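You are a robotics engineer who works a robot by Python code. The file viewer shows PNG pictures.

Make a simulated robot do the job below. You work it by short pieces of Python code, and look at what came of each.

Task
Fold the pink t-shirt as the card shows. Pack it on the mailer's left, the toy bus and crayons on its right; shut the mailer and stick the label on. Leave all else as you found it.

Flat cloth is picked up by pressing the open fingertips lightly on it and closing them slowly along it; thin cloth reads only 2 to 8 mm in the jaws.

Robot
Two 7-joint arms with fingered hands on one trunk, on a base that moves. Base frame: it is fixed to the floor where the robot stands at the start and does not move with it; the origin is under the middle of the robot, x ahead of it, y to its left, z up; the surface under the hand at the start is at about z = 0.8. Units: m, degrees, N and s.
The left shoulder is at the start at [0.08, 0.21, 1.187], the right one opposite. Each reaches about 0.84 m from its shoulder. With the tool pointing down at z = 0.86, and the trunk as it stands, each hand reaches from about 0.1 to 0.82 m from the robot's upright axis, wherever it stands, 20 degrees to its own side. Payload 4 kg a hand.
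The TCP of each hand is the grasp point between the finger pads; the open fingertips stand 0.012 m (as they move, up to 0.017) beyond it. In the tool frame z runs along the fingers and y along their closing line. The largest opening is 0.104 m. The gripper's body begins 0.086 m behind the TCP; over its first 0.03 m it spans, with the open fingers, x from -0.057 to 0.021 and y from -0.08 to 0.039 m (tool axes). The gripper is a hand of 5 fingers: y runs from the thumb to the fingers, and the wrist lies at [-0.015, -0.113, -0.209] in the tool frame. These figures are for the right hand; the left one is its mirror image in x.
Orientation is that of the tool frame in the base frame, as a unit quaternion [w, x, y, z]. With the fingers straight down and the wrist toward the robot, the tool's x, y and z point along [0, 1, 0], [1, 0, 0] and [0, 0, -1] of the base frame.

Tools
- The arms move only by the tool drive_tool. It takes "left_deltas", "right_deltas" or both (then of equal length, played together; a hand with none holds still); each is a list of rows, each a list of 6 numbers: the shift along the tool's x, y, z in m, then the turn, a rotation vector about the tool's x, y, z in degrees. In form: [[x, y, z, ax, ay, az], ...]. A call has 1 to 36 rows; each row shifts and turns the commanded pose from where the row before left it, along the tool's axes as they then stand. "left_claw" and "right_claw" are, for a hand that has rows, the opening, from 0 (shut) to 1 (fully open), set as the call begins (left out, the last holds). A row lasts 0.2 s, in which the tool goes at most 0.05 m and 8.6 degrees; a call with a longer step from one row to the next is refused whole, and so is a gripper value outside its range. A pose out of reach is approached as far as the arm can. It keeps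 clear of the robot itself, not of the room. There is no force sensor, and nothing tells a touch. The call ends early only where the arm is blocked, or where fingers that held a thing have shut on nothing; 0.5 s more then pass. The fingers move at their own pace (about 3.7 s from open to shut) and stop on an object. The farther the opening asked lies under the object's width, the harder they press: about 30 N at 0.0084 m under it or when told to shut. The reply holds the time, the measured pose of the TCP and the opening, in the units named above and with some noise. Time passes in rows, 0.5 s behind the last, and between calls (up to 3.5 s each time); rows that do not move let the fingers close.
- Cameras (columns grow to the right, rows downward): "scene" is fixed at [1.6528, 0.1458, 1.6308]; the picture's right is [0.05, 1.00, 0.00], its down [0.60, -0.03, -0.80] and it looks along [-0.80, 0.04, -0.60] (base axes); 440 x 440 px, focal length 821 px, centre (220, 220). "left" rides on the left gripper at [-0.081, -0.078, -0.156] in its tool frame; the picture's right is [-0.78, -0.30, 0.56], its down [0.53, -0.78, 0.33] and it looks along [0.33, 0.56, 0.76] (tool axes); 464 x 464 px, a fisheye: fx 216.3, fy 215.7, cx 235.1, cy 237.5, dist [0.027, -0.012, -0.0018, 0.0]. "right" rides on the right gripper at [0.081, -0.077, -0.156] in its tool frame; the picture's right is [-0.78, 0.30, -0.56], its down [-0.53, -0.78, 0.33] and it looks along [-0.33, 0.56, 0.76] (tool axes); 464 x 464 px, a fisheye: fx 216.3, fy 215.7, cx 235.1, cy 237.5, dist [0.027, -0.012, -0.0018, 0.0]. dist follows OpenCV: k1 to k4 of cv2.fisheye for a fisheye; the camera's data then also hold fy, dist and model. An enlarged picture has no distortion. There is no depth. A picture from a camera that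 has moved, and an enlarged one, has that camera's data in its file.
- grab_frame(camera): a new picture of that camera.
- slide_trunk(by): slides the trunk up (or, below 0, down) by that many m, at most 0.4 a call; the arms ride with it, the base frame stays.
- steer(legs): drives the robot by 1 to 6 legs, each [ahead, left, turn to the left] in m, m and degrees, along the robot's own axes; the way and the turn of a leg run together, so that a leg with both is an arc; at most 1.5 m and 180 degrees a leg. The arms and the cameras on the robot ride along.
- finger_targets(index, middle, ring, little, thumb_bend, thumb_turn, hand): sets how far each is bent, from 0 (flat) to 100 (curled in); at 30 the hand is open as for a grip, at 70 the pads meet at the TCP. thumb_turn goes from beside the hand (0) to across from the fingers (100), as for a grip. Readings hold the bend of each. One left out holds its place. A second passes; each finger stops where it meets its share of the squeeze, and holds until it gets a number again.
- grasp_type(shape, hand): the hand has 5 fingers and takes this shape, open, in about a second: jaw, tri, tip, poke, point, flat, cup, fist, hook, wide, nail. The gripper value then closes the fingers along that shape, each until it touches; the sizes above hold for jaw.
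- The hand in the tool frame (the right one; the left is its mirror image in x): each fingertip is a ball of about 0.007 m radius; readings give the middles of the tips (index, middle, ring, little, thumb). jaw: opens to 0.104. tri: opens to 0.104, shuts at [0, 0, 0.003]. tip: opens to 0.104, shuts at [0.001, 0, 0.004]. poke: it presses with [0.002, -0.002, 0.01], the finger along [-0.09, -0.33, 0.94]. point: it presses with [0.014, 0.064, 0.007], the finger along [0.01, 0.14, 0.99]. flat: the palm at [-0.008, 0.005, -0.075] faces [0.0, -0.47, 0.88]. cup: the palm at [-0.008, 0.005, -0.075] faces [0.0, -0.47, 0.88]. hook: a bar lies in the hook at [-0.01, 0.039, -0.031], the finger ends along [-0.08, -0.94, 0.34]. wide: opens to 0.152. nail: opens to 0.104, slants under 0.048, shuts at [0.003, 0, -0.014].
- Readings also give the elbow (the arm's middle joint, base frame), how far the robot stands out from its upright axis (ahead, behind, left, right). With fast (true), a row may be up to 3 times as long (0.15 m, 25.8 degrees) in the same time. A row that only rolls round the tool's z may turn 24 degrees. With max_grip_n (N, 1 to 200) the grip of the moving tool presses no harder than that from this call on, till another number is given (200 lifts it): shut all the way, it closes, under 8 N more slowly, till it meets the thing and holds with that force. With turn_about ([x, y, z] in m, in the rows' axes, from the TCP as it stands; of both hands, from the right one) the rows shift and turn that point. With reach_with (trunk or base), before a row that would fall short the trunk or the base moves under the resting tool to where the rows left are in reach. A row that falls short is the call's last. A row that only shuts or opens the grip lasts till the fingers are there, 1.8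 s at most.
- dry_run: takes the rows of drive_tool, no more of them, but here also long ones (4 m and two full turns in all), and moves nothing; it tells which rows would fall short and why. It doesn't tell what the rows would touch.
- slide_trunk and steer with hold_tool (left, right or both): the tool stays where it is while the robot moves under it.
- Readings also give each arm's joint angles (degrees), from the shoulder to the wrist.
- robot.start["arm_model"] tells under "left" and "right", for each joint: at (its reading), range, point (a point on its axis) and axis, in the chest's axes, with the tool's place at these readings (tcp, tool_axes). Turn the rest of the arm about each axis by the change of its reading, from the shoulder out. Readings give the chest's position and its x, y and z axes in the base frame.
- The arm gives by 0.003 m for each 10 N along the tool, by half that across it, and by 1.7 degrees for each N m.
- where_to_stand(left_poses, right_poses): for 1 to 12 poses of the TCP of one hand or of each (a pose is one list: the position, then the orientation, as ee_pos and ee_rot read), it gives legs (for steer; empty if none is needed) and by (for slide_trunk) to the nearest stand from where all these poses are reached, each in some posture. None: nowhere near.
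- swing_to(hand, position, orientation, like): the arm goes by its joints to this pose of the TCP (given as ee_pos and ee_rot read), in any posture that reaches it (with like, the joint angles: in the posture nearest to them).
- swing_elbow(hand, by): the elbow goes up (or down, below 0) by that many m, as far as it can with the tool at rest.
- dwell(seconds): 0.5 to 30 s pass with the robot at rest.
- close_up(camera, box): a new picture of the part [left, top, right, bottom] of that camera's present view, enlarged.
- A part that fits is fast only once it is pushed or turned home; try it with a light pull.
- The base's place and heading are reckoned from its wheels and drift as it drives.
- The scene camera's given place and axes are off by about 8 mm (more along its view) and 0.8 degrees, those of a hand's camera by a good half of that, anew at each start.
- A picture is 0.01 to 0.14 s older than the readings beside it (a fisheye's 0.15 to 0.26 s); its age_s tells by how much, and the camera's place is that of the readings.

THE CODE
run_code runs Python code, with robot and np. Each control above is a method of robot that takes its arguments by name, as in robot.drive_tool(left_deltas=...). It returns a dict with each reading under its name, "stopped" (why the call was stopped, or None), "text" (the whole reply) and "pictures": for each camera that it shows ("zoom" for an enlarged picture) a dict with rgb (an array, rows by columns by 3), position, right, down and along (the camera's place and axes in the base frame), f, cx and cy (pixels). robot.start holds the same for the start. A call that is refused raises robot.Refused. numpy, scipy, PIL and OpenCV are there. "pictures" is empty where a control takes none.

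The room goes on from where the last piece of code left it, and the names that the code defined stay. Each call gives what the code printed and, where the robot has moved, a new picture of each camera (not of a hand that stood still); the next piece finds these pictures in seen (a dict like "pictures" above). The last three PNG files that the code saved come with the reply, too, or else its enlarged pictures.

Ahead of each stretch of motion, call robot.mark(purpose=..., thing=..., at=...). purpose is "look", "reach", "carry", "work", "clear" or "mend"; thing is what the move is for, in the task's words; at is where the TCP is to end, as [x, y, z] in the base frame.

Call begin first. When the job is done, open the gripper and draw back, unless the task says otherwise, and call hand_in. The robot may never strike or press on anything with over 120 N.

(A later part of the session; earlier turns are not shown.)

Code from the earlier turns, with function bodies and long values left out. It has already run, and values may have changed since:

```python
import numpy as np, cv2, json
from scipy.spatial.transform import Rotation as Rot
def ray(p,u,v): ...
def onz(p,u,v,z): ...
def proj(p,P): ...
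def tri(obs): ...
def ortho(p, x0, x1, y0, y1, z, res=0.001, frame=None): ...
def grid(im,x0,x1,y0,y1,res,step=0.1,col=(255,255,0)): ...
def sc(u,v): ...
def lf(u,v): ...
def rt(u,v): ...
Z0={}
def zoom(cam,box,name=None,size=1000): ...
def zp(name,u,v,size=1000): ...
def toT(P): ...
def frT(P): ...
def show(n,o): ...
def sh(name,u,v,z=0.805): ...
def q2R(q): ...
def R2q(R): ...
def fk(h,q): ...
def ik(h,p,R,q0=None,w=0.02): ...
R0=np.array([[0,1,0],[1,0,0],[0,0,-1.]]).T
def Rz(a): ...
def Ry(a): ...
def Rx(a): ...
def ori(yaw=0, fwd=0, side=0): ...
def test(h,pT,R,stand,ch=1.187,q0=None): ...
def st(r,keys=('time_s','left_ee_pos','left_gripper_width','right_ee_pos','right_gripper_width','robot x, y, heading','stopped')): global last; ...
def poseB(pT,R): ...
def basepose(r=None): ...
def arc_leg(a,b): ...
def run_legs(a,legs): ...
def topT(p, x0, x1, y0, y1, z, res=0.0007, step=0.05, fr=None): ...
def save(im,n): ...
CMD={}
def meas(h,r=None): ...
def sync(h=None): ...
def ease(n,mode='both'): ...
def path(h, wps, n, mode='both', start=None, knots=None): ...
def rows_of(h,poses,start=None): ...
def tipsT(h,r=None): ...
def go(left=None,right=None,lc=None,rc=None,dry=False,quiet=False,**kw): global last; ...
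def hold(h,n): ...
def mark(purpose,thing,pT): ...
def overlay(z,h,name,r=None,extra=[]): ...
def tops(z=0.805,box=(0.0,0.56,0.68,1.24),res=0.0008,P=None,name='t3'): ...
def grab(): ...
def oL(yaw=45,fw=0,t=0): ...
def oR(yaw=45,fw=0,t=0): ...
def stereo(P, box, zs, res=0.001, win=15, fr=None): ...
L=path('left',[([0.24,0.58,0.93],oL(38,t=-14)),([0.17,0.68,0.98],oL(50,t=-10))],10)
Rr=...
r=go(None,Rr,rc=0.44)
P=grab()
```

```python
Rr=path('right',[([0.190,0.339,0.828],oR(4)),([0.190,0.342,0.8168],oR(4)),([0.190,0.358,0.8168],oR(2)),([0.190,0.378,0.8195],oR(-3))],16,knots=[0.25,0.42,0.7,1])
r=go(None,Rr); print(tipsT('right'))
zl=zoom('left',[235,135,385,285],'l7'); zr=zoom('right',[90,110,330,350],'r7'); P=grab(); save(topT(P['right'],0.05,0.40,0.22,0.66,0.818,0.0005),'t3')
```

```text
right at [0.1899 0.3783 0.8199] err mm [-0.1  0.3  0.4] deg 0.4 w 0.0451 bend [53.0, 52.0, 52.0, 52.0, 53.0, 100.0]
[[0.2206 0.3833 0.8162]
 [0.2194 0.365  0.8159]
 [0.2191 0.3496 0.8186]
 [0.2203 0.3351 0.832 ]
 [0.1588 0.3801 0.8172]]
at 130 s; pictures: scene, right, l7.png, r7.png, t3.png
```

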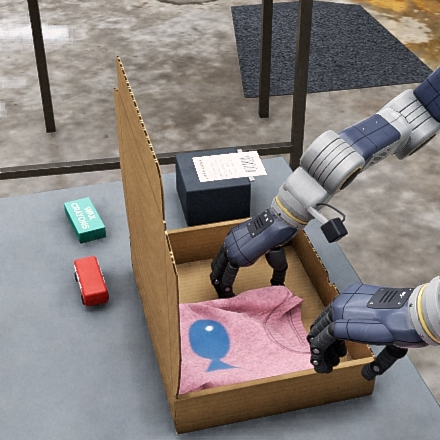

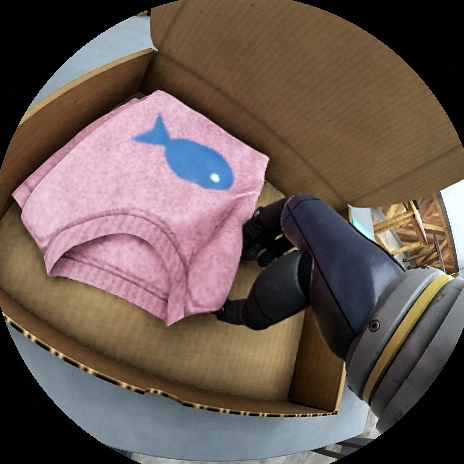

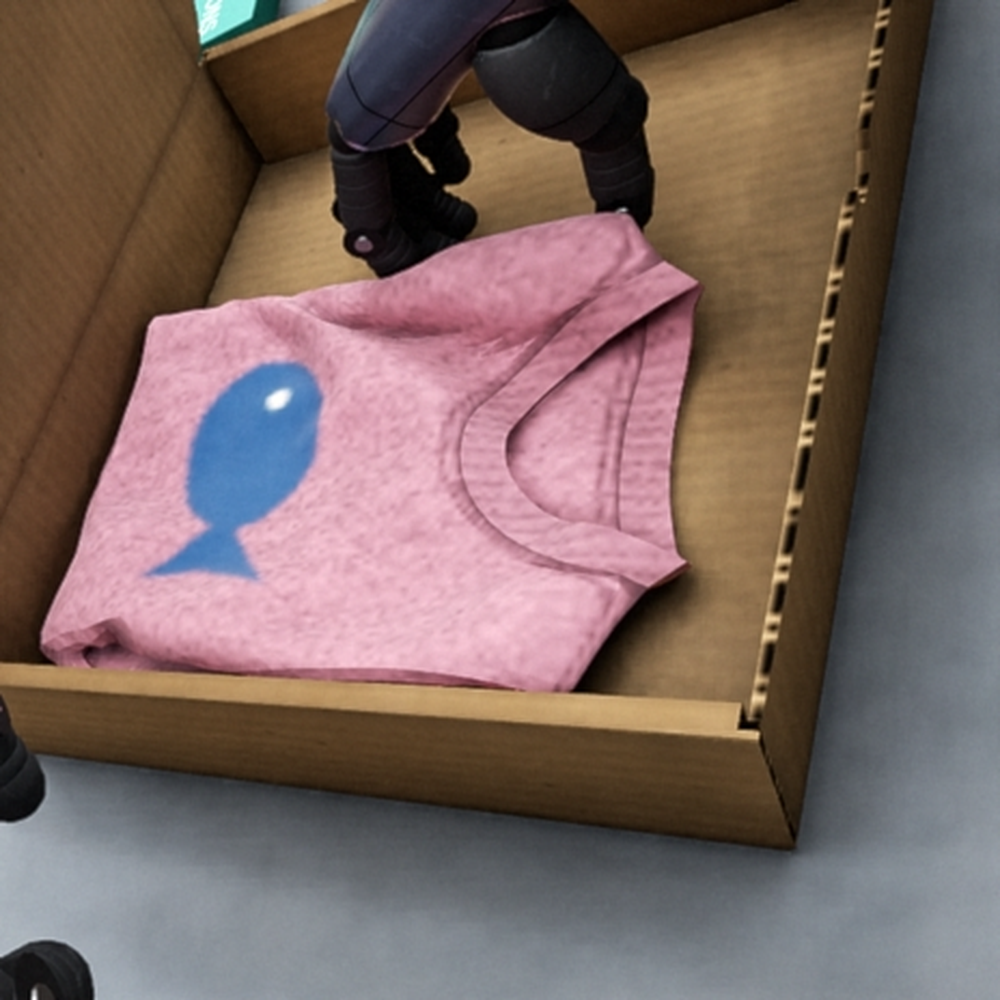

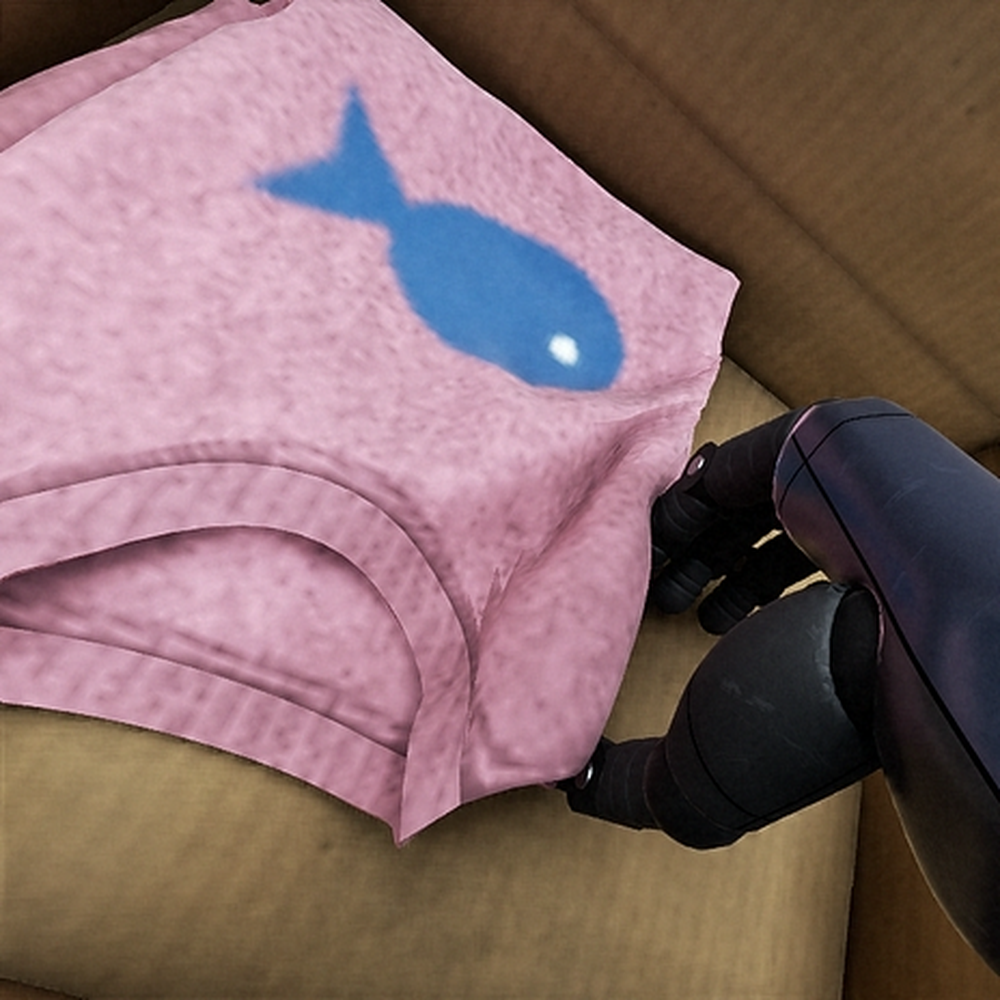

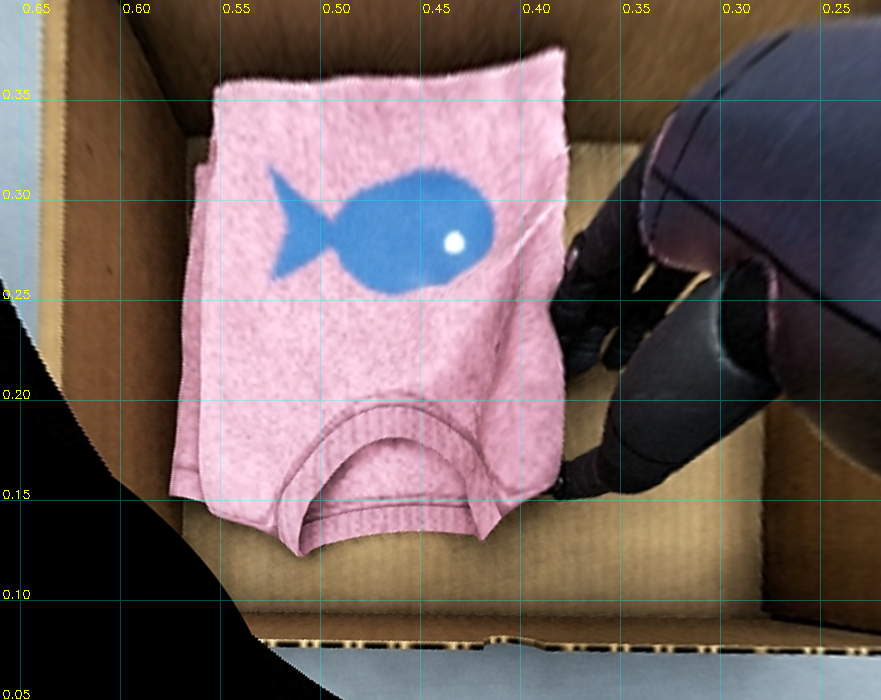

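```python
mark('clear','pink t-shirt',[0.17,0.30,0.95])
Rr=path('right',[([0.190,0.36,0.824],oR(0)),([0.187,0.335,0.875],oR(4)),([0.17,0.30,0.95],oR(20,5))],11,knots=[0.28,0.6,1])
r=go(None,Rr)
zl=zoom('left',[235,135,385,285],'l7'); zr=zoom('right',[60,110,260,310],'r7'); P=grab(); save(topT(P['right'],0.05,0.40,0.22,0.66,0.82,0.0005),'t3')
zs_=np.arange(0.800,0.866,0.002); box=(0.09,0.35,0.33,0.59)
Hh,Cc=stereo([zl,zr],box,zs_)
for i in range(10,Hh.shape[0],20): print('%.2f'%(box[1]-i*0.001),' '.join(('%3d'%round((Hh[i,j]-0.8)*1000) if Cc[i,j]>0.45 else '  .') for j in range(10,Hh.shape[1],15)))
```

```text
right at [0.1696 0.3004 0.9505] err mm [-0.4  0.4  0.5] deg 0.1 w 0.0451 bend [53.0, 52.0, 52.0, 52.0, 53.0, 100.0]
0.34   .  12  28  38  24  40  36  48  48  48  46  42  42  64  64  62  62
0.32   .   .   .  34  62  64  40  62  62  54  48  44  36   .  30  42  48
0.30  20  18  16  38  30  64  26  26  64  62  24  24  36   .  28  62  26
0.28  20  20  34  34  28  26  26  26  32  24  24  26  32   .  22  48  26
0.26  22  22  34  32  28  24  20  18  26  24  26  42   .  30  24   .  32
0.24  22  22  34   .  26   .  22  20  28  30  28  62  30  32  26   .  32
0.22  22  22  34   .  22  24  24  24  48   .   .  26   .  34   .  10   .
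0.20  24  34  34   .  22  22  26  28  28  20  18   .  36  34  34  44   .
0.18  24  36  36   .  24  24   2  24  14  12  18  22  34  34  34  28   .
0.16  26  26  26  28  26  40  22  20  12  12  38  26  28  32  32  26  38
0.14   .   .  20  18   .  28  14  14  20   0   2   .  28  30  20  22   2
0.12   .  52  54  16  18  14  12  16  22   4   4  16  28  28  16  58  22
0.10   .   .   .   2  16  30  42  42  38  38  58  58   .  58  58   .  54
at 134 s; pictures: scene, right, l7.png, r7.png, t3.png
```

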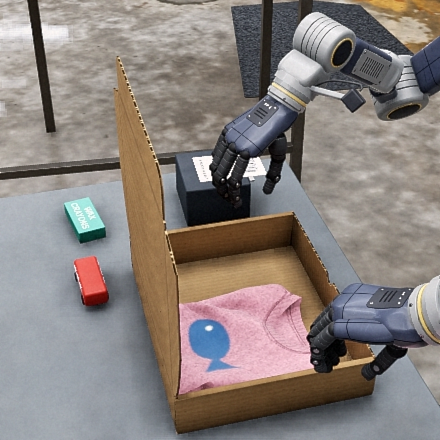

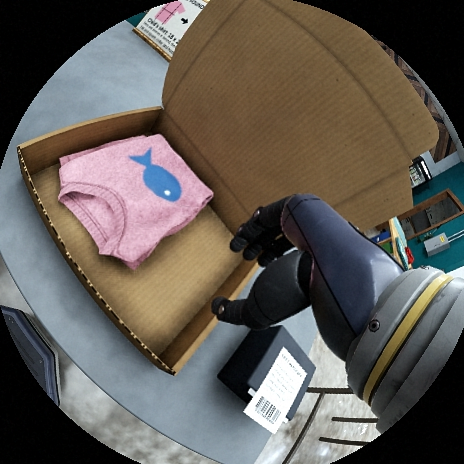

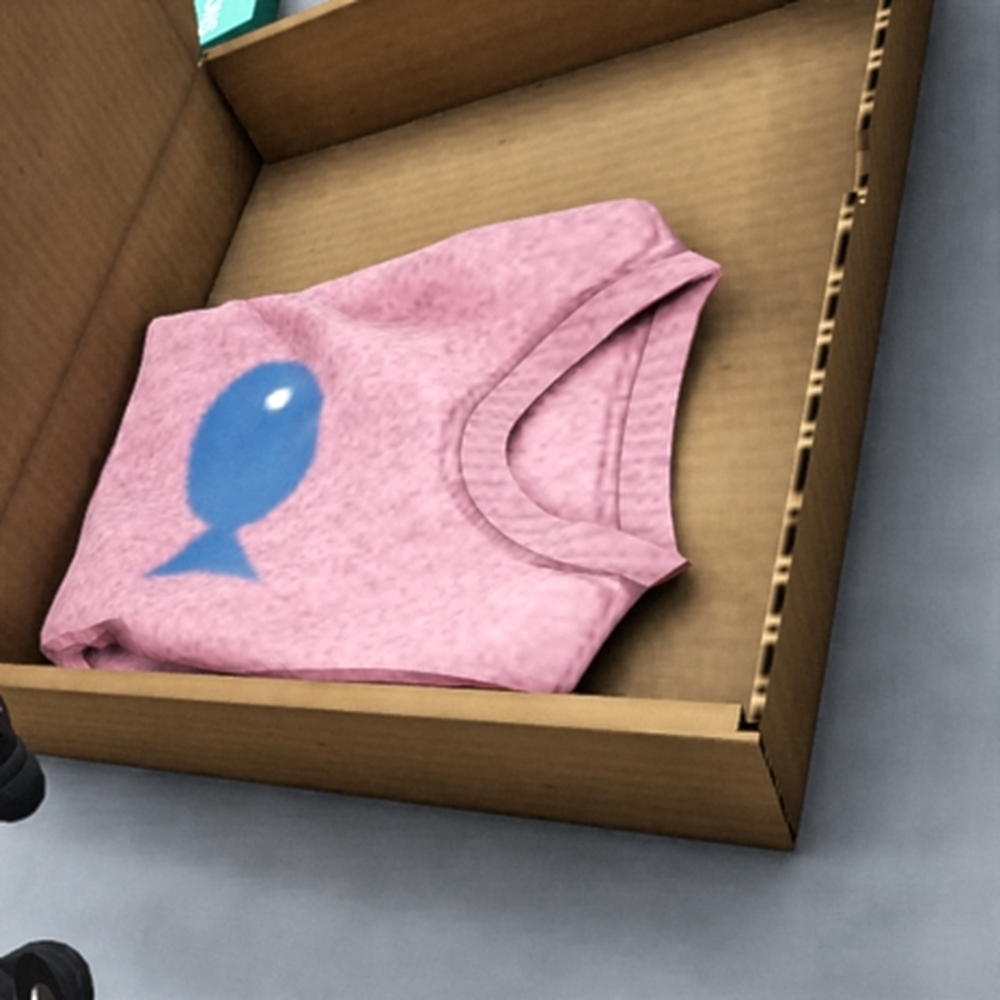

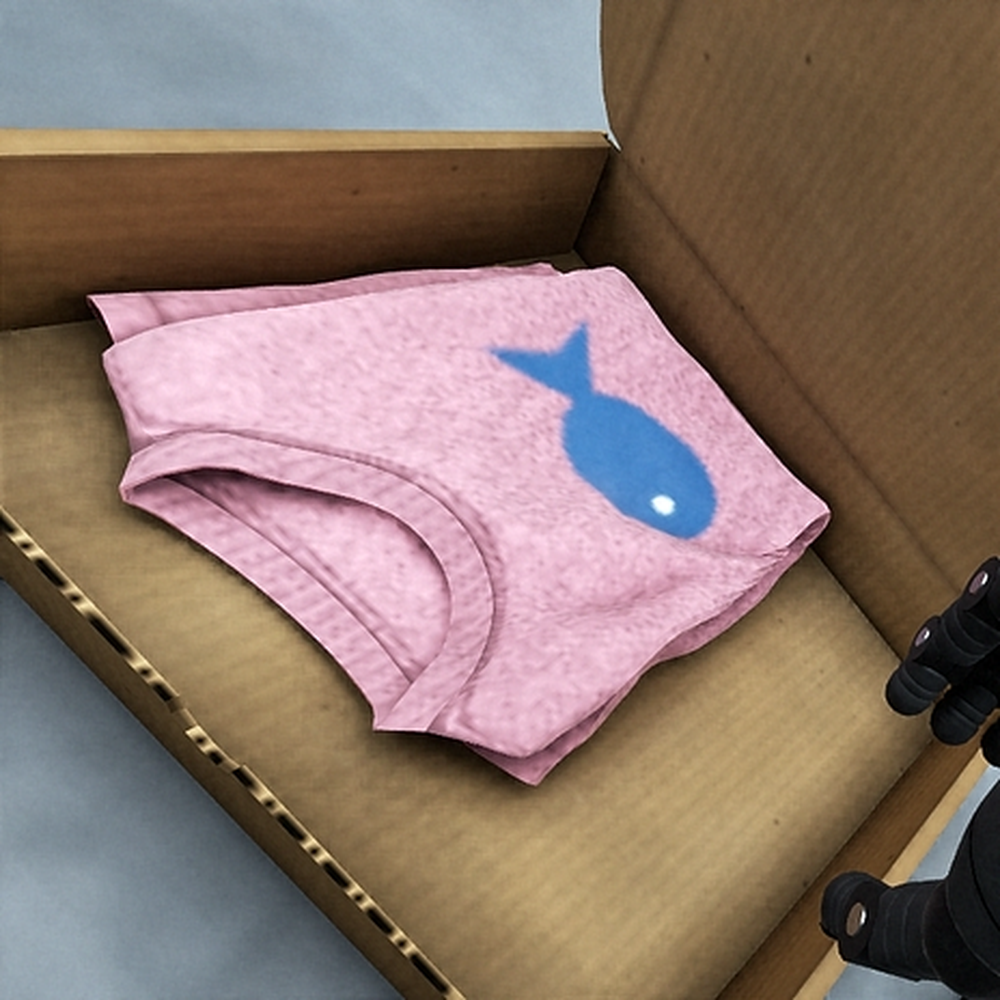

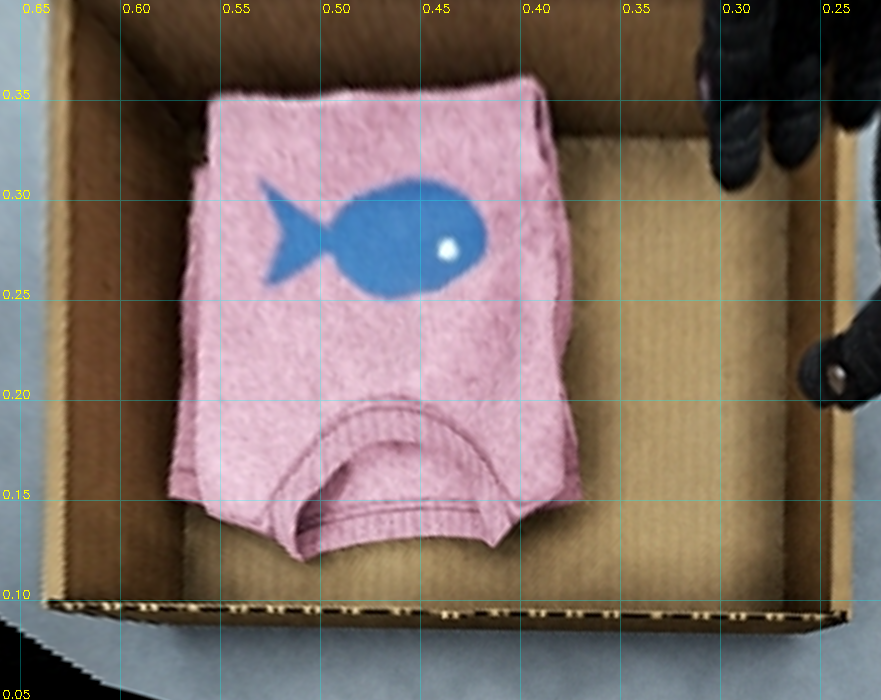

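```python
# rough body model of the right hand (tool frame): centre, radius
def hand_model(h,op=0.104):
    a=op/2+0.007; S=[]
    def seg(p,q,r,n=4):
        for t in np.linspace(0,1,n): S.append((*(np.array(p)*(1-t)+np.array(q)*t),r))
    for x,zt in ((0.006,0.003),(-0.011,0.004),(-0.028,0.0),(-0.043,-0.015)):
        pip=(x*1.15,0.033+0.55*(a-0.007),-0.042+zt*0.5); seg((x,a,zt),pip,0.008); seg(pip,(x*1.15,0.026,-0.088),0.010)
        seg((x*1.05,0.018,-0.092),(-0.015+(x+0.018)*0.7,-0.045,-0.125),0.017)
    ip=(0.002,-0.018-0.8*(a-0.007),-0.022); seg((0,-a,0.002),ip,0.008); seg(ip,(0.004,-0.04-0.3*(a-0.007),-0.06),0.012); seg((0.004,-0.04-0.3*(a-0.007),-0.06),(0.0,-0.05,-0.105),0.02)
    seg((-0.015,-0.055,-0.132),(-0.015,-0.085,-0.172),0.036,3); S.append((-0.015,-0.1135,-0.209,0.052))
    seg((0.015,-0.075,-0.16),(0.07,-0.082,-0.163),0.007); S.append((0.085,-0.084,-0.165,0.019))
    S=np.array(S)
    if h=='left': S[:,0]*=-1
    return S
def body(h,p,R,op=0.104):
    S=hand_model(h,op); return np.array(p)+S[:,:3]@R.T,S[:,3]
def lid_dist(Pw,r,xl=0.349,yr=0.266,yl=0.573):
    # upright lid with flat flaps, and the tray
    out=[]
    for (x,y,z),rr in zip(Pw,r):
        w=0.056*np.sqrt(np.clip((z-0.864)/0.11,0,1)) if z<1.115 else 0
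        lo=min(yr-w,0.251 if z<0.87 else 9); hi=max(yl+w,0.587 if z<0.87 else 0)
        out.append(np.linalg.norm([abs(x-xl),max(lo-y,y-hi,0),max(z-1.18,0)])-rr)
    return np.array(out)
for yaw,fw,t in [(93,0,0),(100,0,-8),(100,-6,-8),(105,-6,-8),(103,-10,-7)]:
    Pw,rr=body('right',[0.417,0.286,0.819],ori(yaw,fw)@Rx(t)); d=lid_dist(Pw,rr); print(yaw,fw,t,'clear %.3f'%d.min(),Pw[d.argmin()], 'cam',Pw[-1])
stand=(-0.22,0.32,20)
q=test('right',[0.417,0.286,0.819],ori(103,-8)@Rx(-7),stand); test('right',[0.404,0.117,0.815],ori(98,5),stand)
test('right',[0.166,0.33,0.82],ori(0,0),stand); test('right',[0.166,0.33,0.92],ori(0,0),stand); test('right',[0.262,0.322,0.825],ori(5,0),stand)
```

```text
93 0 0 clear -0.001 [0.3365 0.1977 0.984 ] cam [0.3365 0.1977 0.984 ]
100 0 -8 clear 0.025 [0.3517 0.1667 0.9707] cam [0.3517 0.1667 0.9707]
100 -6 -8 clear 0.028 [0.3679 0.1667 0.9767] cam [0.3679 0.1667 0.9767]
105 -6 -8 clear 0.038 [0.3785 0.1615 0.9756] cam [0.3785 0.1615 0.9756]
103 -10 -7 clear 0.038 [0.385  0.166  0.9805] cam [0.385  0.166  0.9805]
right [0.417 0.286 0.819] err 0.000 0.0 [ 24.  66. -37.  13.  78. -93. -99.] elbow [0.19 0.12 1.05] wrist [0.49 0.15 1.  ]
right [0.404 0.117 0.815] err 0.000 0.0 [  55.   56.  -50.   47.   76.  -92. -100.] elbow [ 0.12 -0.    1.01] wrist [0.42 0.01 1.03]
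right [0.166 0.33  0.82 ] err 0.000 0.0 [  53.   42. -115.  121.    1. -100.   89.] elbow [0.09 0.02 0.97] wrist [0.05 0.31 1.03]
right [0.166 0.33  0.92 ] err 0.000 0.0 [  37.   66.  -97.  130.   31. -112.  103.] elbow [0.19 0.05 1.07] wrist [0.05 0.31 1.13]
right [0.262 0.322 0.825] err 0.000 0.0 [ 56.  43. -98. 111.   9. -85.  67.] elbow [0.08 0.01 0.97] wrist [0.15 0.3  1.03]
at 134 s; pictures: none, as the robot has not moved
```

```python
for stand in [(-0.22,0.35,14),(-0.22,0.40,12),(-0.24,0.40,20)]:
    print(stand)
    test('right',[0.417,0.286,0.819],ori(100,0)@Rx(-8),stand); test('right',[0.404,0.117,0.815],ori(98,3),stand)
    test('right',[0.17,0.33,0.82],ori(0,0),stand); test('right',[0.17,0.31,0.90],ori(10,5),stand)
```

```text
(-0.22, 0.35, 14)
right [0.417 0.286 0.819] err 0.000 0.0 [ 24.  62. -40.  26.  80. -88. -98.] elbow [0.16 0.11 1.03] wrist [0.46 0.15 1.01]
right [0.404 0.117 0.815] err 0.000 0.0 [  44.   61.  -47.   34.   76.  -93. -105.] elbow [0.12 0.03 1.03] wrist [0.42 0.01 1.03]
right [0.17 0.33 0.82] err 0.000 0.0 [  53.   43. -114.  120.    2.  -95.   84.] elbow [0.06 0.02 0.97] wrist [0.06 0.31 1.03]
right [0.17 0.31 0.9 ] err 0.000 0.0 [  57.   50. -107.  135.    8.  -98.   72.] elbow [ 0.07 -0.01  1.  ] wrist [0.04 0.28 1.1 ]
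(-0.22, 0.4, 12)
right [0.417 0.286 0.819] err 0.000 0.0 [  25.   65.  -39.   19.   79.  -90. -105.] elbow [0.16 0.14 1.05] wrist [0.46 0.15 1.01]
right [0.404 0.117 0.815] err 0.000 0.0 [  41.   66.  -44.   20.   74.  -94. -115.] elbow [0.13 0.07 1.05] wrist [0.42 0.01 1.03]
right [0.17 0.33 0.82] err 0.000 0.0 [  65.   48. -121.  124.    3.  -88.   82.] elbow [0.03 0.02 0.99] wrist [0.06 0.31 1.03]
right [0.17 0.31 0.9 ] err 0.000 0.0 [  72.   54. -112.  138.   11.  -88.   66.] elbow [ 0.01 -0.01  1.02] wrist [0.04 0.28 1.1 ]
(-0.24, 0.4, 20)
right [0.417 0.286 0.819] err 0.000 0.0 [  35.   64.  -39.   21.   79.  -92. -105.] elbow [0.16 0.15 1.04] wrist [0.46 0.15 1.01]
right [0.404 0.117 0.815] err 0.000 0.0 [  50.   67.  -43.   19.   73.  -95. -117.] elbow [0.13 0.08 1.06] wrist [0.42 0.01 1.03]
right [0.17 0.33 0.82] err 0.000 0.0 [  77.   52. -125.  127.    4.  -85.   83.] elbow [0.03 0.02 1.01] wrist [0.06 0.31 1.03]
right [0.17 0.31 0.9 ] err 0.000 0.0 [  86.   58. -116.  140.   12.  -83.   66.] elbow [-0.   -0.01  1.04] wrist [0.04 0.28 1.1 ]
at 134 s; pictures: none, as the robot has not moved
```

```python
def rel_pose(pT,R,stand,now):
    Rb=Rz(stand[2]); Rn=Rz(now[2]); o=np.array([stand[0],stand[1],0]); on=np.array([now[0],now[1],0])
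    return Rn@Rb.T@(np.array(pT)-o)+on, Rn@Rb.T@R
stand=(-0.22,0.35,14)
pp,RR=rel_pose([0.395,0.085,0.935],ori(98,3),stand,basepose()); print(pp)
mark('reach','crayons',[0.404,0.117,0.816])
Rr=path('right',[(pp,RR)],12)
r=go(None,Rr,dry=True)
if 'every row is in reach' in r['text']:
    r=go(None,Rr,rc=1.0)
    r=robot.steer(legs=[arc_leg(basepose(),stand)]); st(r); sync(); print(basepose(),CMD['left'][0],CMD['right'][0])
```

```text
[0.1503 0.0634 0.935 ]
right rows 12 max step 0.024 6.4
every row is in reach
right fingertips at the last pose, as now bent (base frame): [[0.456, 0.216, 0.931], [0.458, 0.2, 0.932], [0.459, 0.183, 0.936], [0.463, 0.17, 0.949], [0.396, 0.204, 0.933]]
right at [0.1502 0.0634 0.9355] err mm [-0.2 -0.   0.5] deg 0.3 w 0.1005 bend [31.0, 31.0, 30.0, 31.0, 30.0, 97.0]
{'time_s': 138.6, 'left_ee_pos': [1.0608, 0.2306, 0.9802], 'left_gripper_width': 0.0214, 'right_ee_pos': [0.4996, -0.0239, 0.9356], 'right_gripper_width': 0.1005, 'robot x, y, heading': [0.6299, 0.6373, -64.0], 'stopped': None}
[-0.2281  0.352  14.    ] [0.2593 0.6889 0.9802] [0.3916 0.0871 0.9356]
at 139 s; pictures: scene, right, left
```

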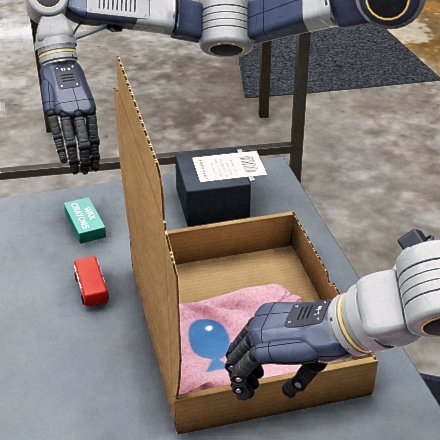

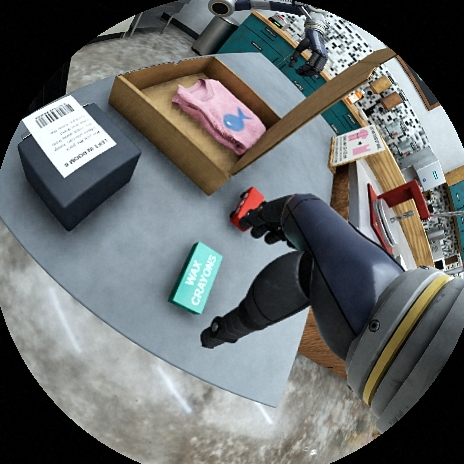

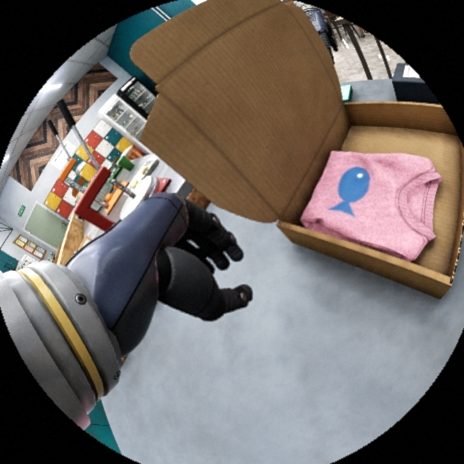

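```python
S8=dict(seen)
zoom('right',[150,170,290,330],'r8'); zoom('right',[10,60,260,240],'r8b')
save(topT(Z0['r8'],0.32,0.48,0.03,0.36,0.8215,0.0003,0.02),'t3')
```

```text
at 139 s; pictures: r8.png, r8b.png, t3.png
```

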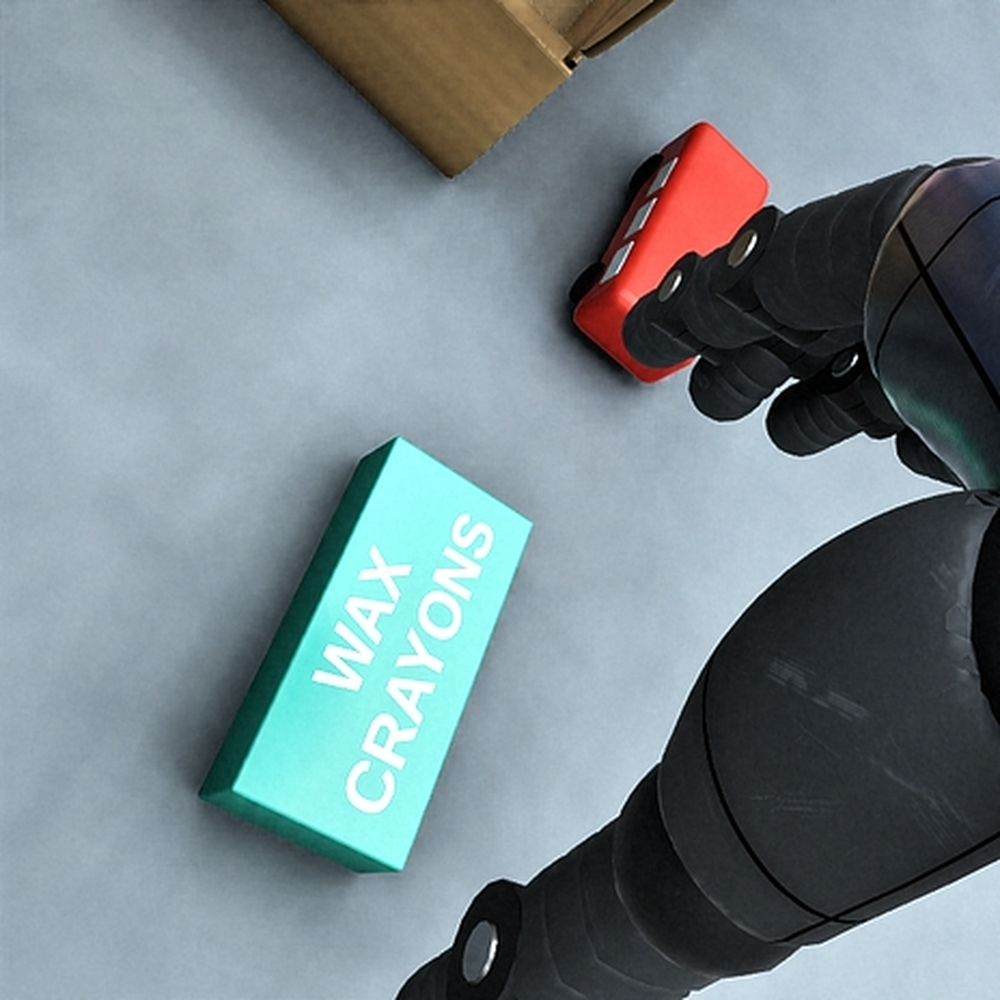

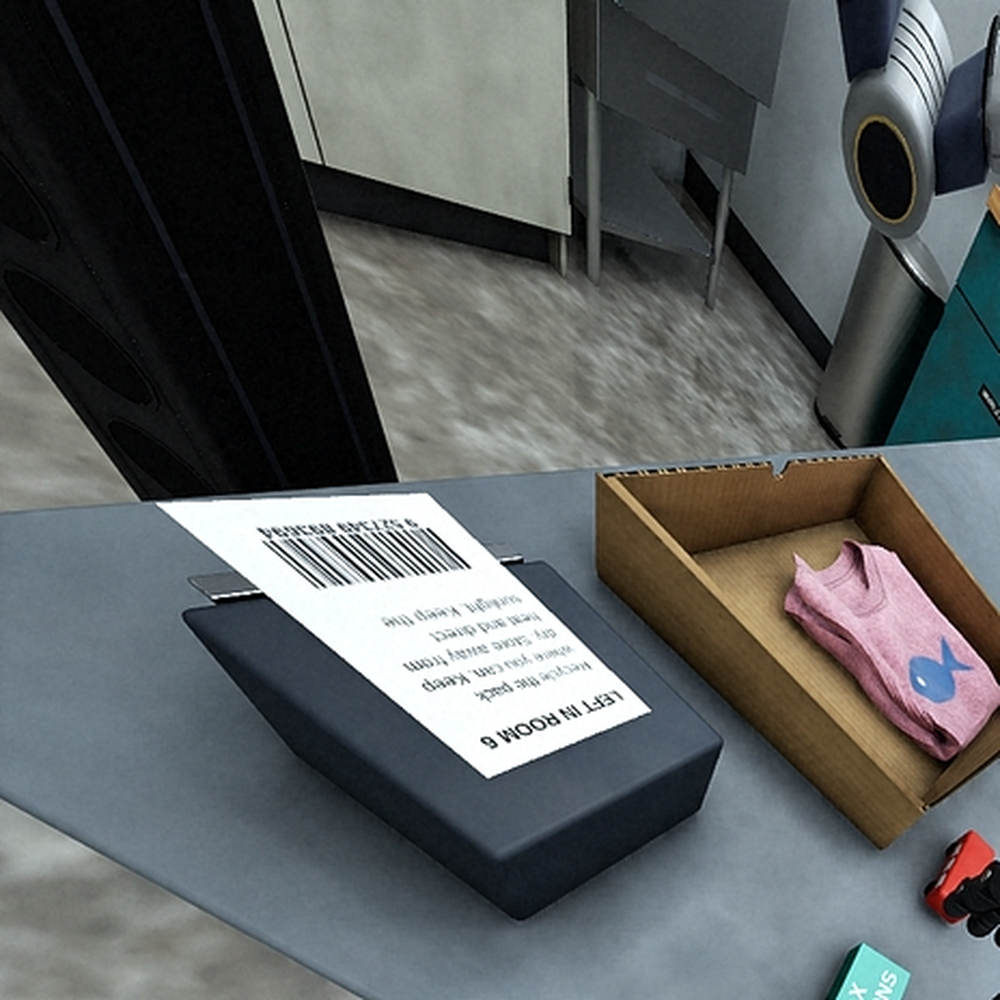

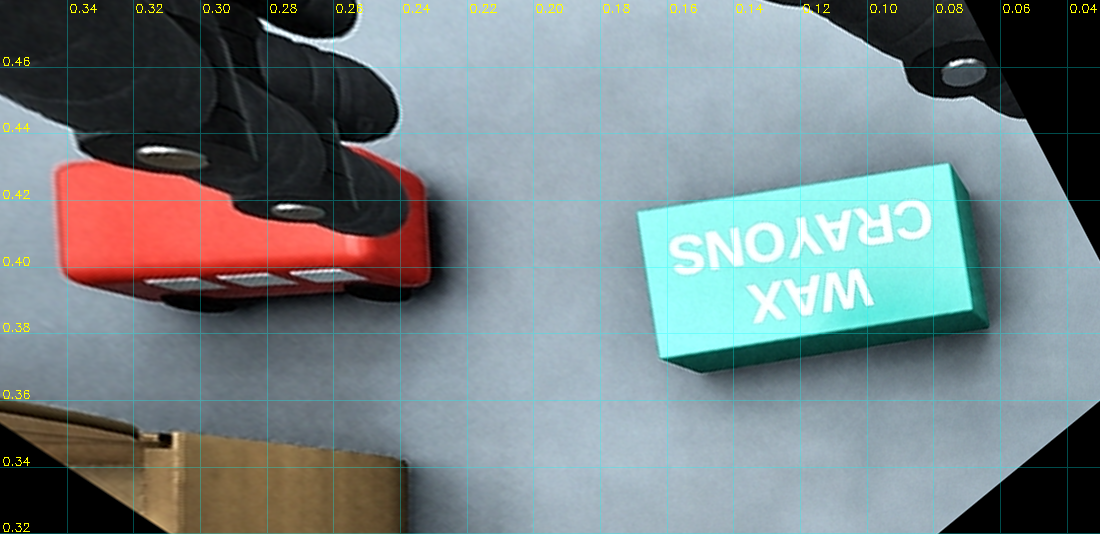

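```python
c=np.array([sh('r8',u,v,0.8215) for u,v in [(399,435),(533,523),(401,871),(235,792)]]); print(c, c.mean(0))
ax=(c[0]+c[1]-c[2]-c[3])/2; print('len',np.linalg.norm(ax),'dir',np.degrees(np.arctan2(ax[1],ax[0])))
print('bottom',sh('r8',199,795,0.8005),sh('r8',360,458,0.8005))
print('box BRb',sh('r8',450,179,0.8005),'FRb',sh('r8b',597,574,0.8005),'FRt',sh('r8b',596,474,0.864),'FLt',sh('r8b',880,455,0.864))
print('label',[sh('r8b',u,v,0.868) for u,v in [(156,503),(427,492),(652,711),(487,779)]])
print('bus bottom', sh('r8',574,318,0.806),sh('r8',649,383,0.806),'top',sh('r8',703,123,0.83),sh('r8',769,187,0.83))
cc=c.mean(0); yaw=np.degrees(np.arctan2(ax[1],ax[0]))
Rr=path('right',[([cc[0]-0.002,cc[1],0.852],ori(yaw,2))],7)
r=go(None,Rr); print(tipsT('right'))
z=zoom('right',[150,190,320,370],'r9'); overlay(z,'right','r9o',extra=list(c))
```

```text
[[0.3727 0.1625 0.8215]
 [0.4167 0.1691 0.8215]
 [0.4312 0.0753 0.8215]
 [0.3883 0.0683 0.8215]] [0.4022 0.1188 0.8215]
len 0.09516686605726567 dir 99.10258982557284
bottom [0.3874 0.0687 0.8005] [0.3722 0.1619 0.8005]
box BRb [0.3441 0.2571 0.8005] FRb [0.0766 0.2596 0.8005] FRt [0.077  0.2575 0.864 ] FLt [0.0786 0.6013 0.864 ]
label [array([0.0803, 0.0835, 0.868 ]), array([0.0837, 0.163 , 0.868 ]), array([0.2023, 0.1563, 0.868 ]), array([0.198 , 0.0766, 0.868 ])]
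bus bottom [0.4002 0.2461 0.806 ] [0.4332 0.2481 0.806 ] top [0.3944 0.3284 0.83  ] [0.427  0.3308 0.83  ]
right at [0.4    0.1189 0.8517] err mm [-0.2  0.2 -0.3] deg 0.3 w 0.1005 bend [31.0, 31.0, 30.0, 31.0, 30.0, 97.0]
[[0.3835 0.1764 0.8484]
 [0.4019 0.1776 0.8485]
 [0.4179 0.1817 0.8527]
 [0.4331 0.1816 0.872 ]
 [0.41   0.0593 0.8509]]
at 141 s; pictures: scene, right, r9.png, r9o.png
```

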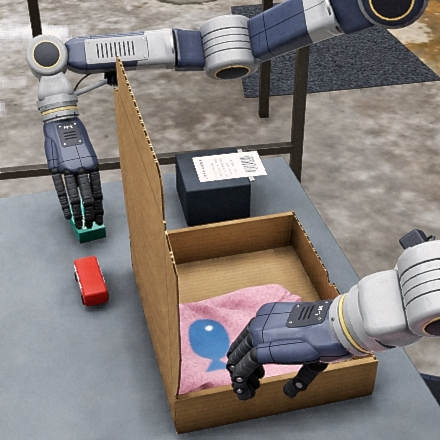

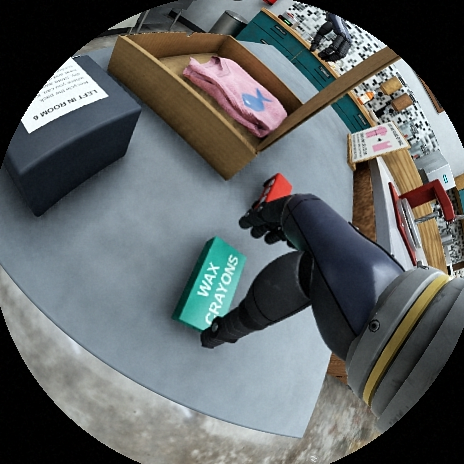

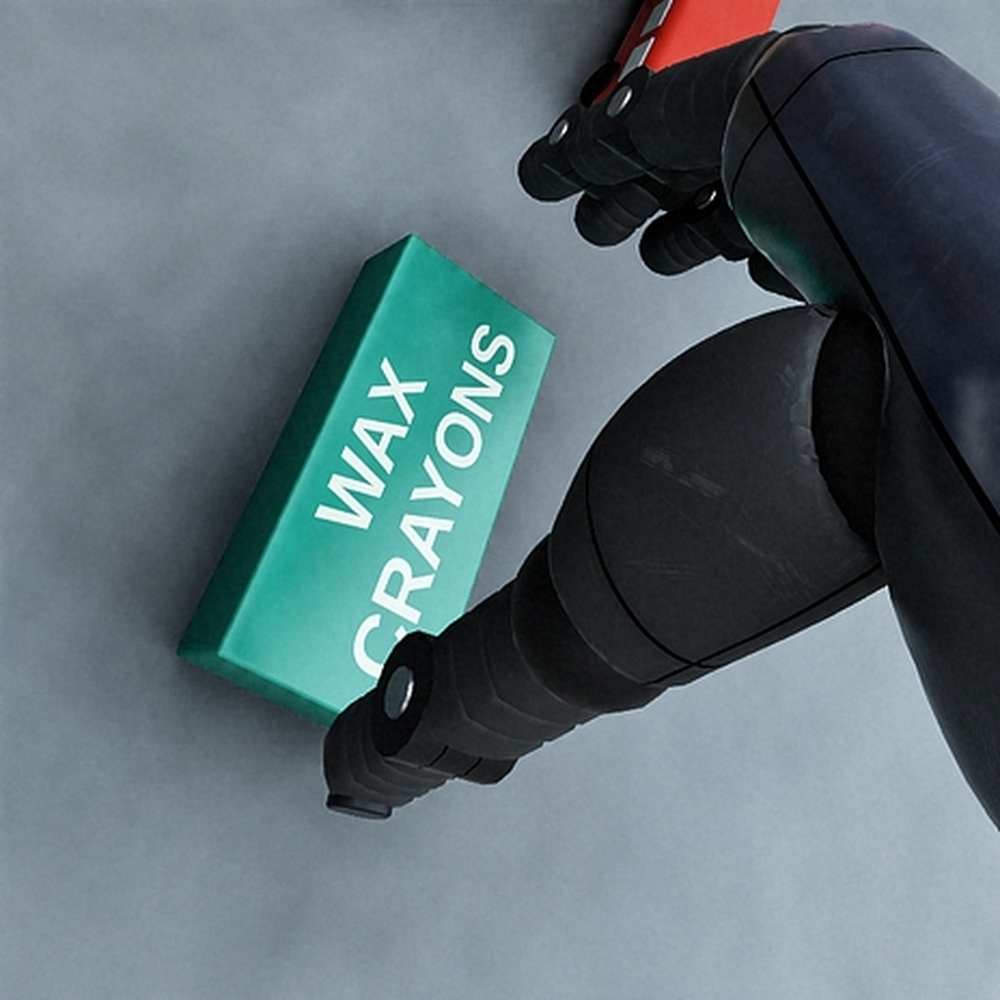

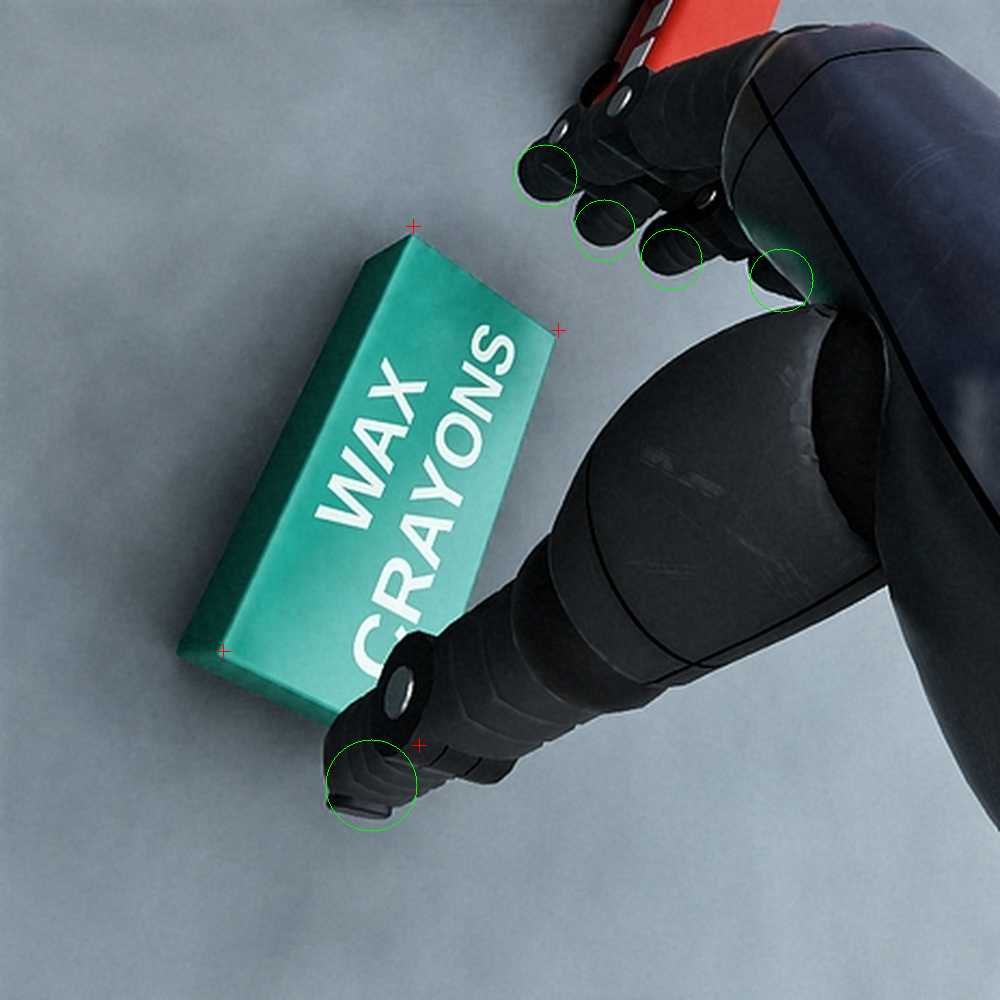

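```python
Rr=path('right',[([0.4005,0.1165,0.835],ori(yaw,1)),([0.4005,0.1165,0.8155],None)],7,knots=[0.4,1])
r=go(None,Rr)
err=meas('right')[0][2]-CMD['right'][0][2]
if err<0.0015:
    r=go(None,hold('right',4),rc=0.0,max_grip_n=7)
    print(tipsT('right'))
z=zoom('right',[150,190,320,370],'r9')
```

```text
right at [0.4012 0.1175 0.8155] err mm [0.7 1.  0. ] deg 0.3 w 0.1005 bend [31.0, 31.0, 30.0, 31.0, 30.0, 97.0]
right at [0.4012 0.1175 0.8157] err mm [0.7 1.  0.2] deg 0.4 w 0.0878 bend [37.0, 36.0, 37.0, 42.0, 36.0, 98.0]
[[0.3867 0.1667 0.8108]
 [0.4044 0.1698 0.8119]
 [0.4207 0.171  0.8163]
 [0.4352 0.1697 0.8304]
 [0.411  0.0622 0.8145]]
at 144 s; pictures: scene, right, r9.png
```

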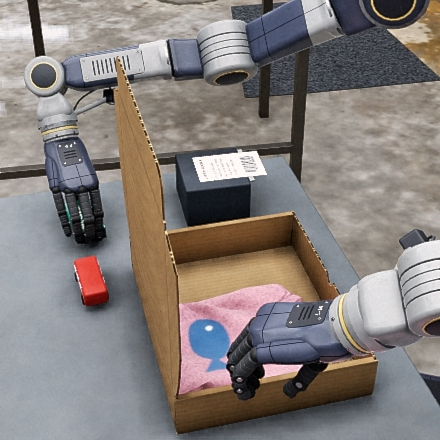

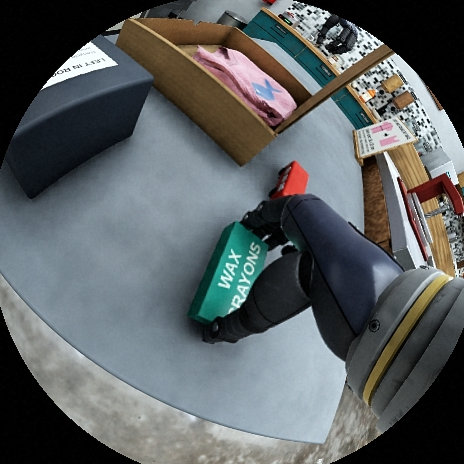

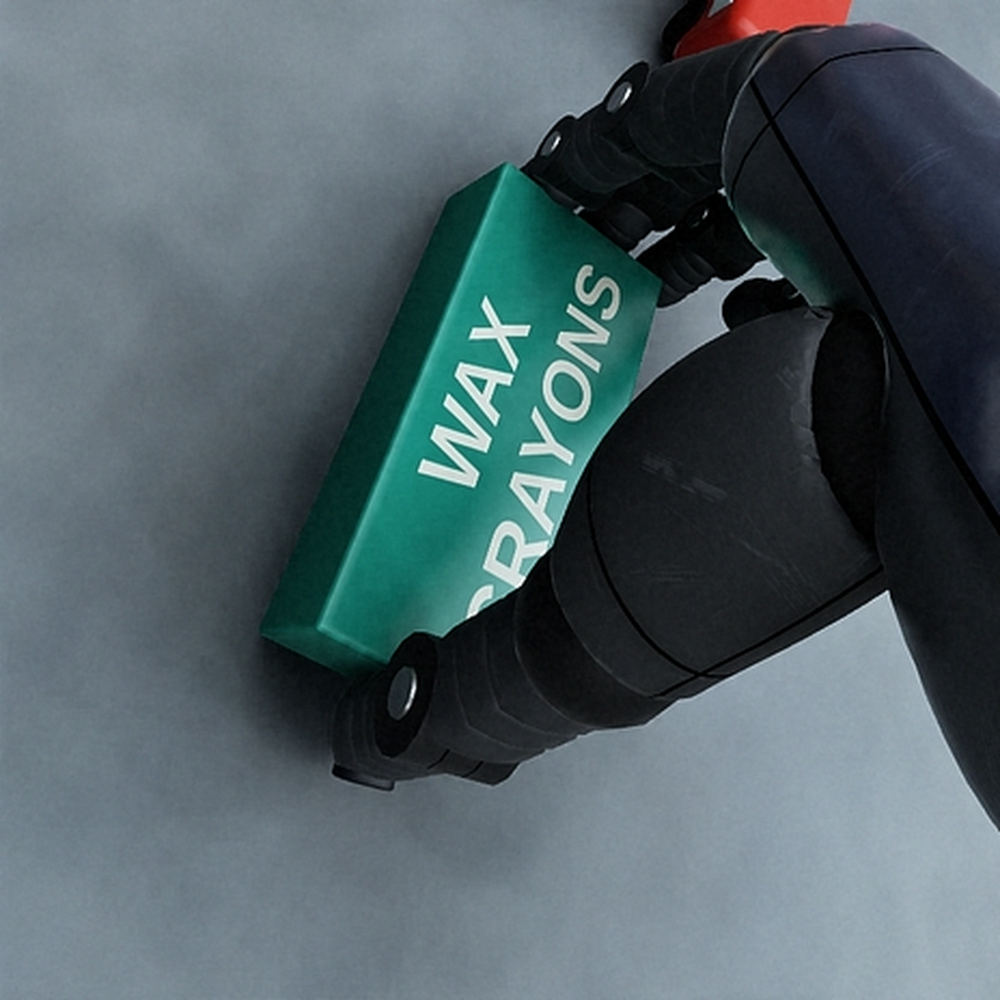

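```python
mark('carry','crayons',[0.162,0.362,0.819])
Rr=path('right',[([0.398,0.112,0.85],None),([0.36,0.105,0.915],ori(92,2)),([0.25,0.17,0.925],ori(55,3)),([0.175,0.31,0.915],ori(12,2)),([0.162,0.332,0.885],ori(0,0))],26,knots=[0.1,0.27,0.55,0.85,1])
print(min(lid_dist(*body('right',p,R,0.095),xl=0.342,yr=0.273,yl=0.58).min() for p,R in Rr))
r=go(None,Rr,dry=True)
if 'every row is in reach' in r['text']:
    r=go(None,Rr); print(toT(last['right_elbow']),last['right_joint angles'])
    P=grab(); save(np.hstack([topT(P['right'],0.05,0.40,0.22,0.66,z,0.0006) for z in (0.818,0.864)]),'t3')
```

```text
0.023386986270534864
right rows 26 max step 0.026 6.0
every row is in reach
right fingertips at the last pose, as now bent (base frame): [[0.708, 0.203, 0.881], [0.692, 0.199, 0.881], [0.675, 0.197, 0.885], [0.659, 0.198, 0.899], [0.68, 0.306, 0.883]]
right at [0.3414 0.1095 0.9194] err mm [ 179.4 -222.5   34.4] deg 84.8 w 0.0704 bend [46.0, 44.0, 44.0, 50.0, 41.0, 99.0]
STOPPED stopped in row 9 (right hand): the held thing left the tool; the commanded pose is now the measured one
[ 0.0577 -0.0266  1.016 ] [62.0, 57.7, -49.8, 70.2, 80.5, -99.5, -74.2]
at 147 s; pictures: scene, right, t3.png
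```

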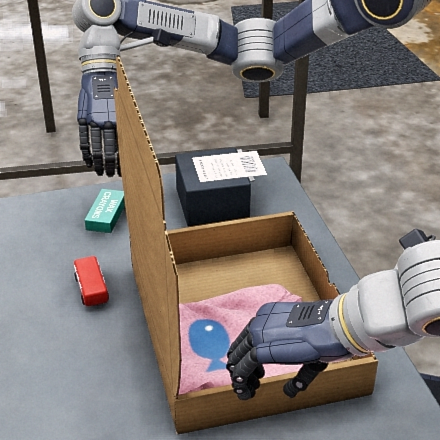

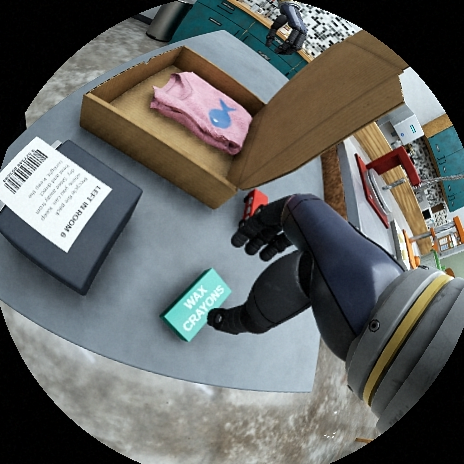

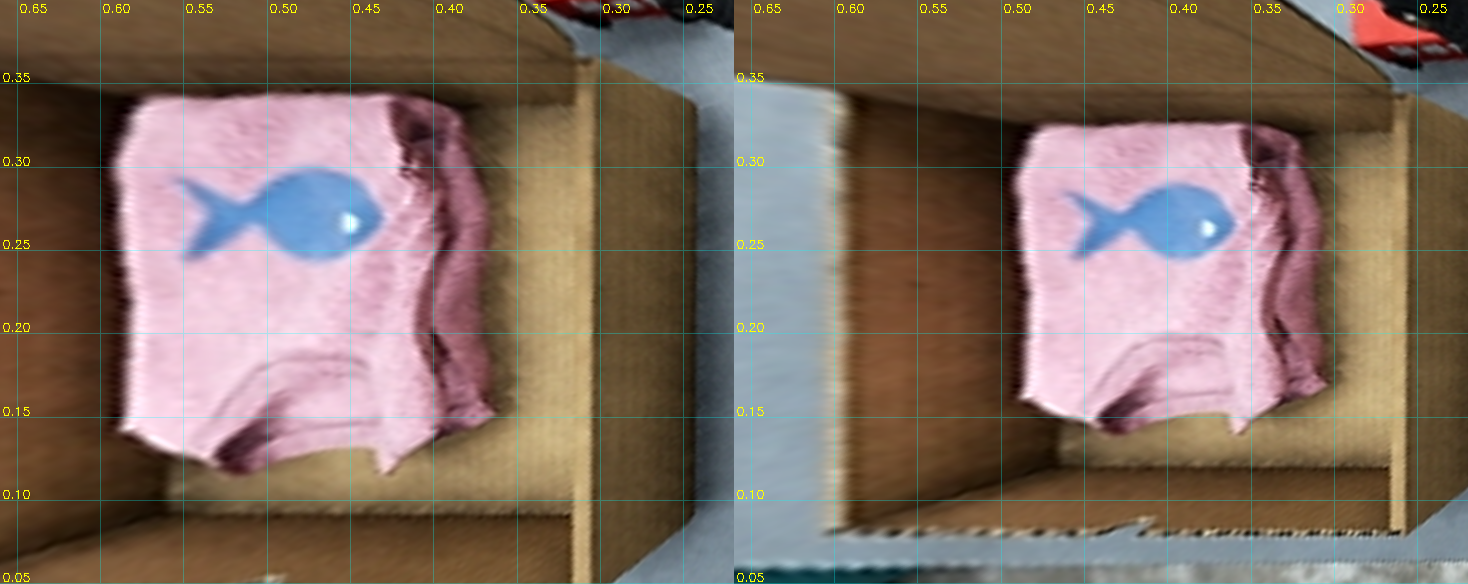

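```python
sync()
zoom('right',[150,255,250,355],'r9'); zoom('scene',[65,170,145,250],'s9')
print(CMD['right'][0], Rot.from_matrix(CMD['right'][1]@R0.T).as_euler('zyx',degrees=True))
```

```text
[0.3414 0.1095 0.9194] [84.8105 -2.223   0.0736]
at 149 s; pictures: r9.png, s9.png
```

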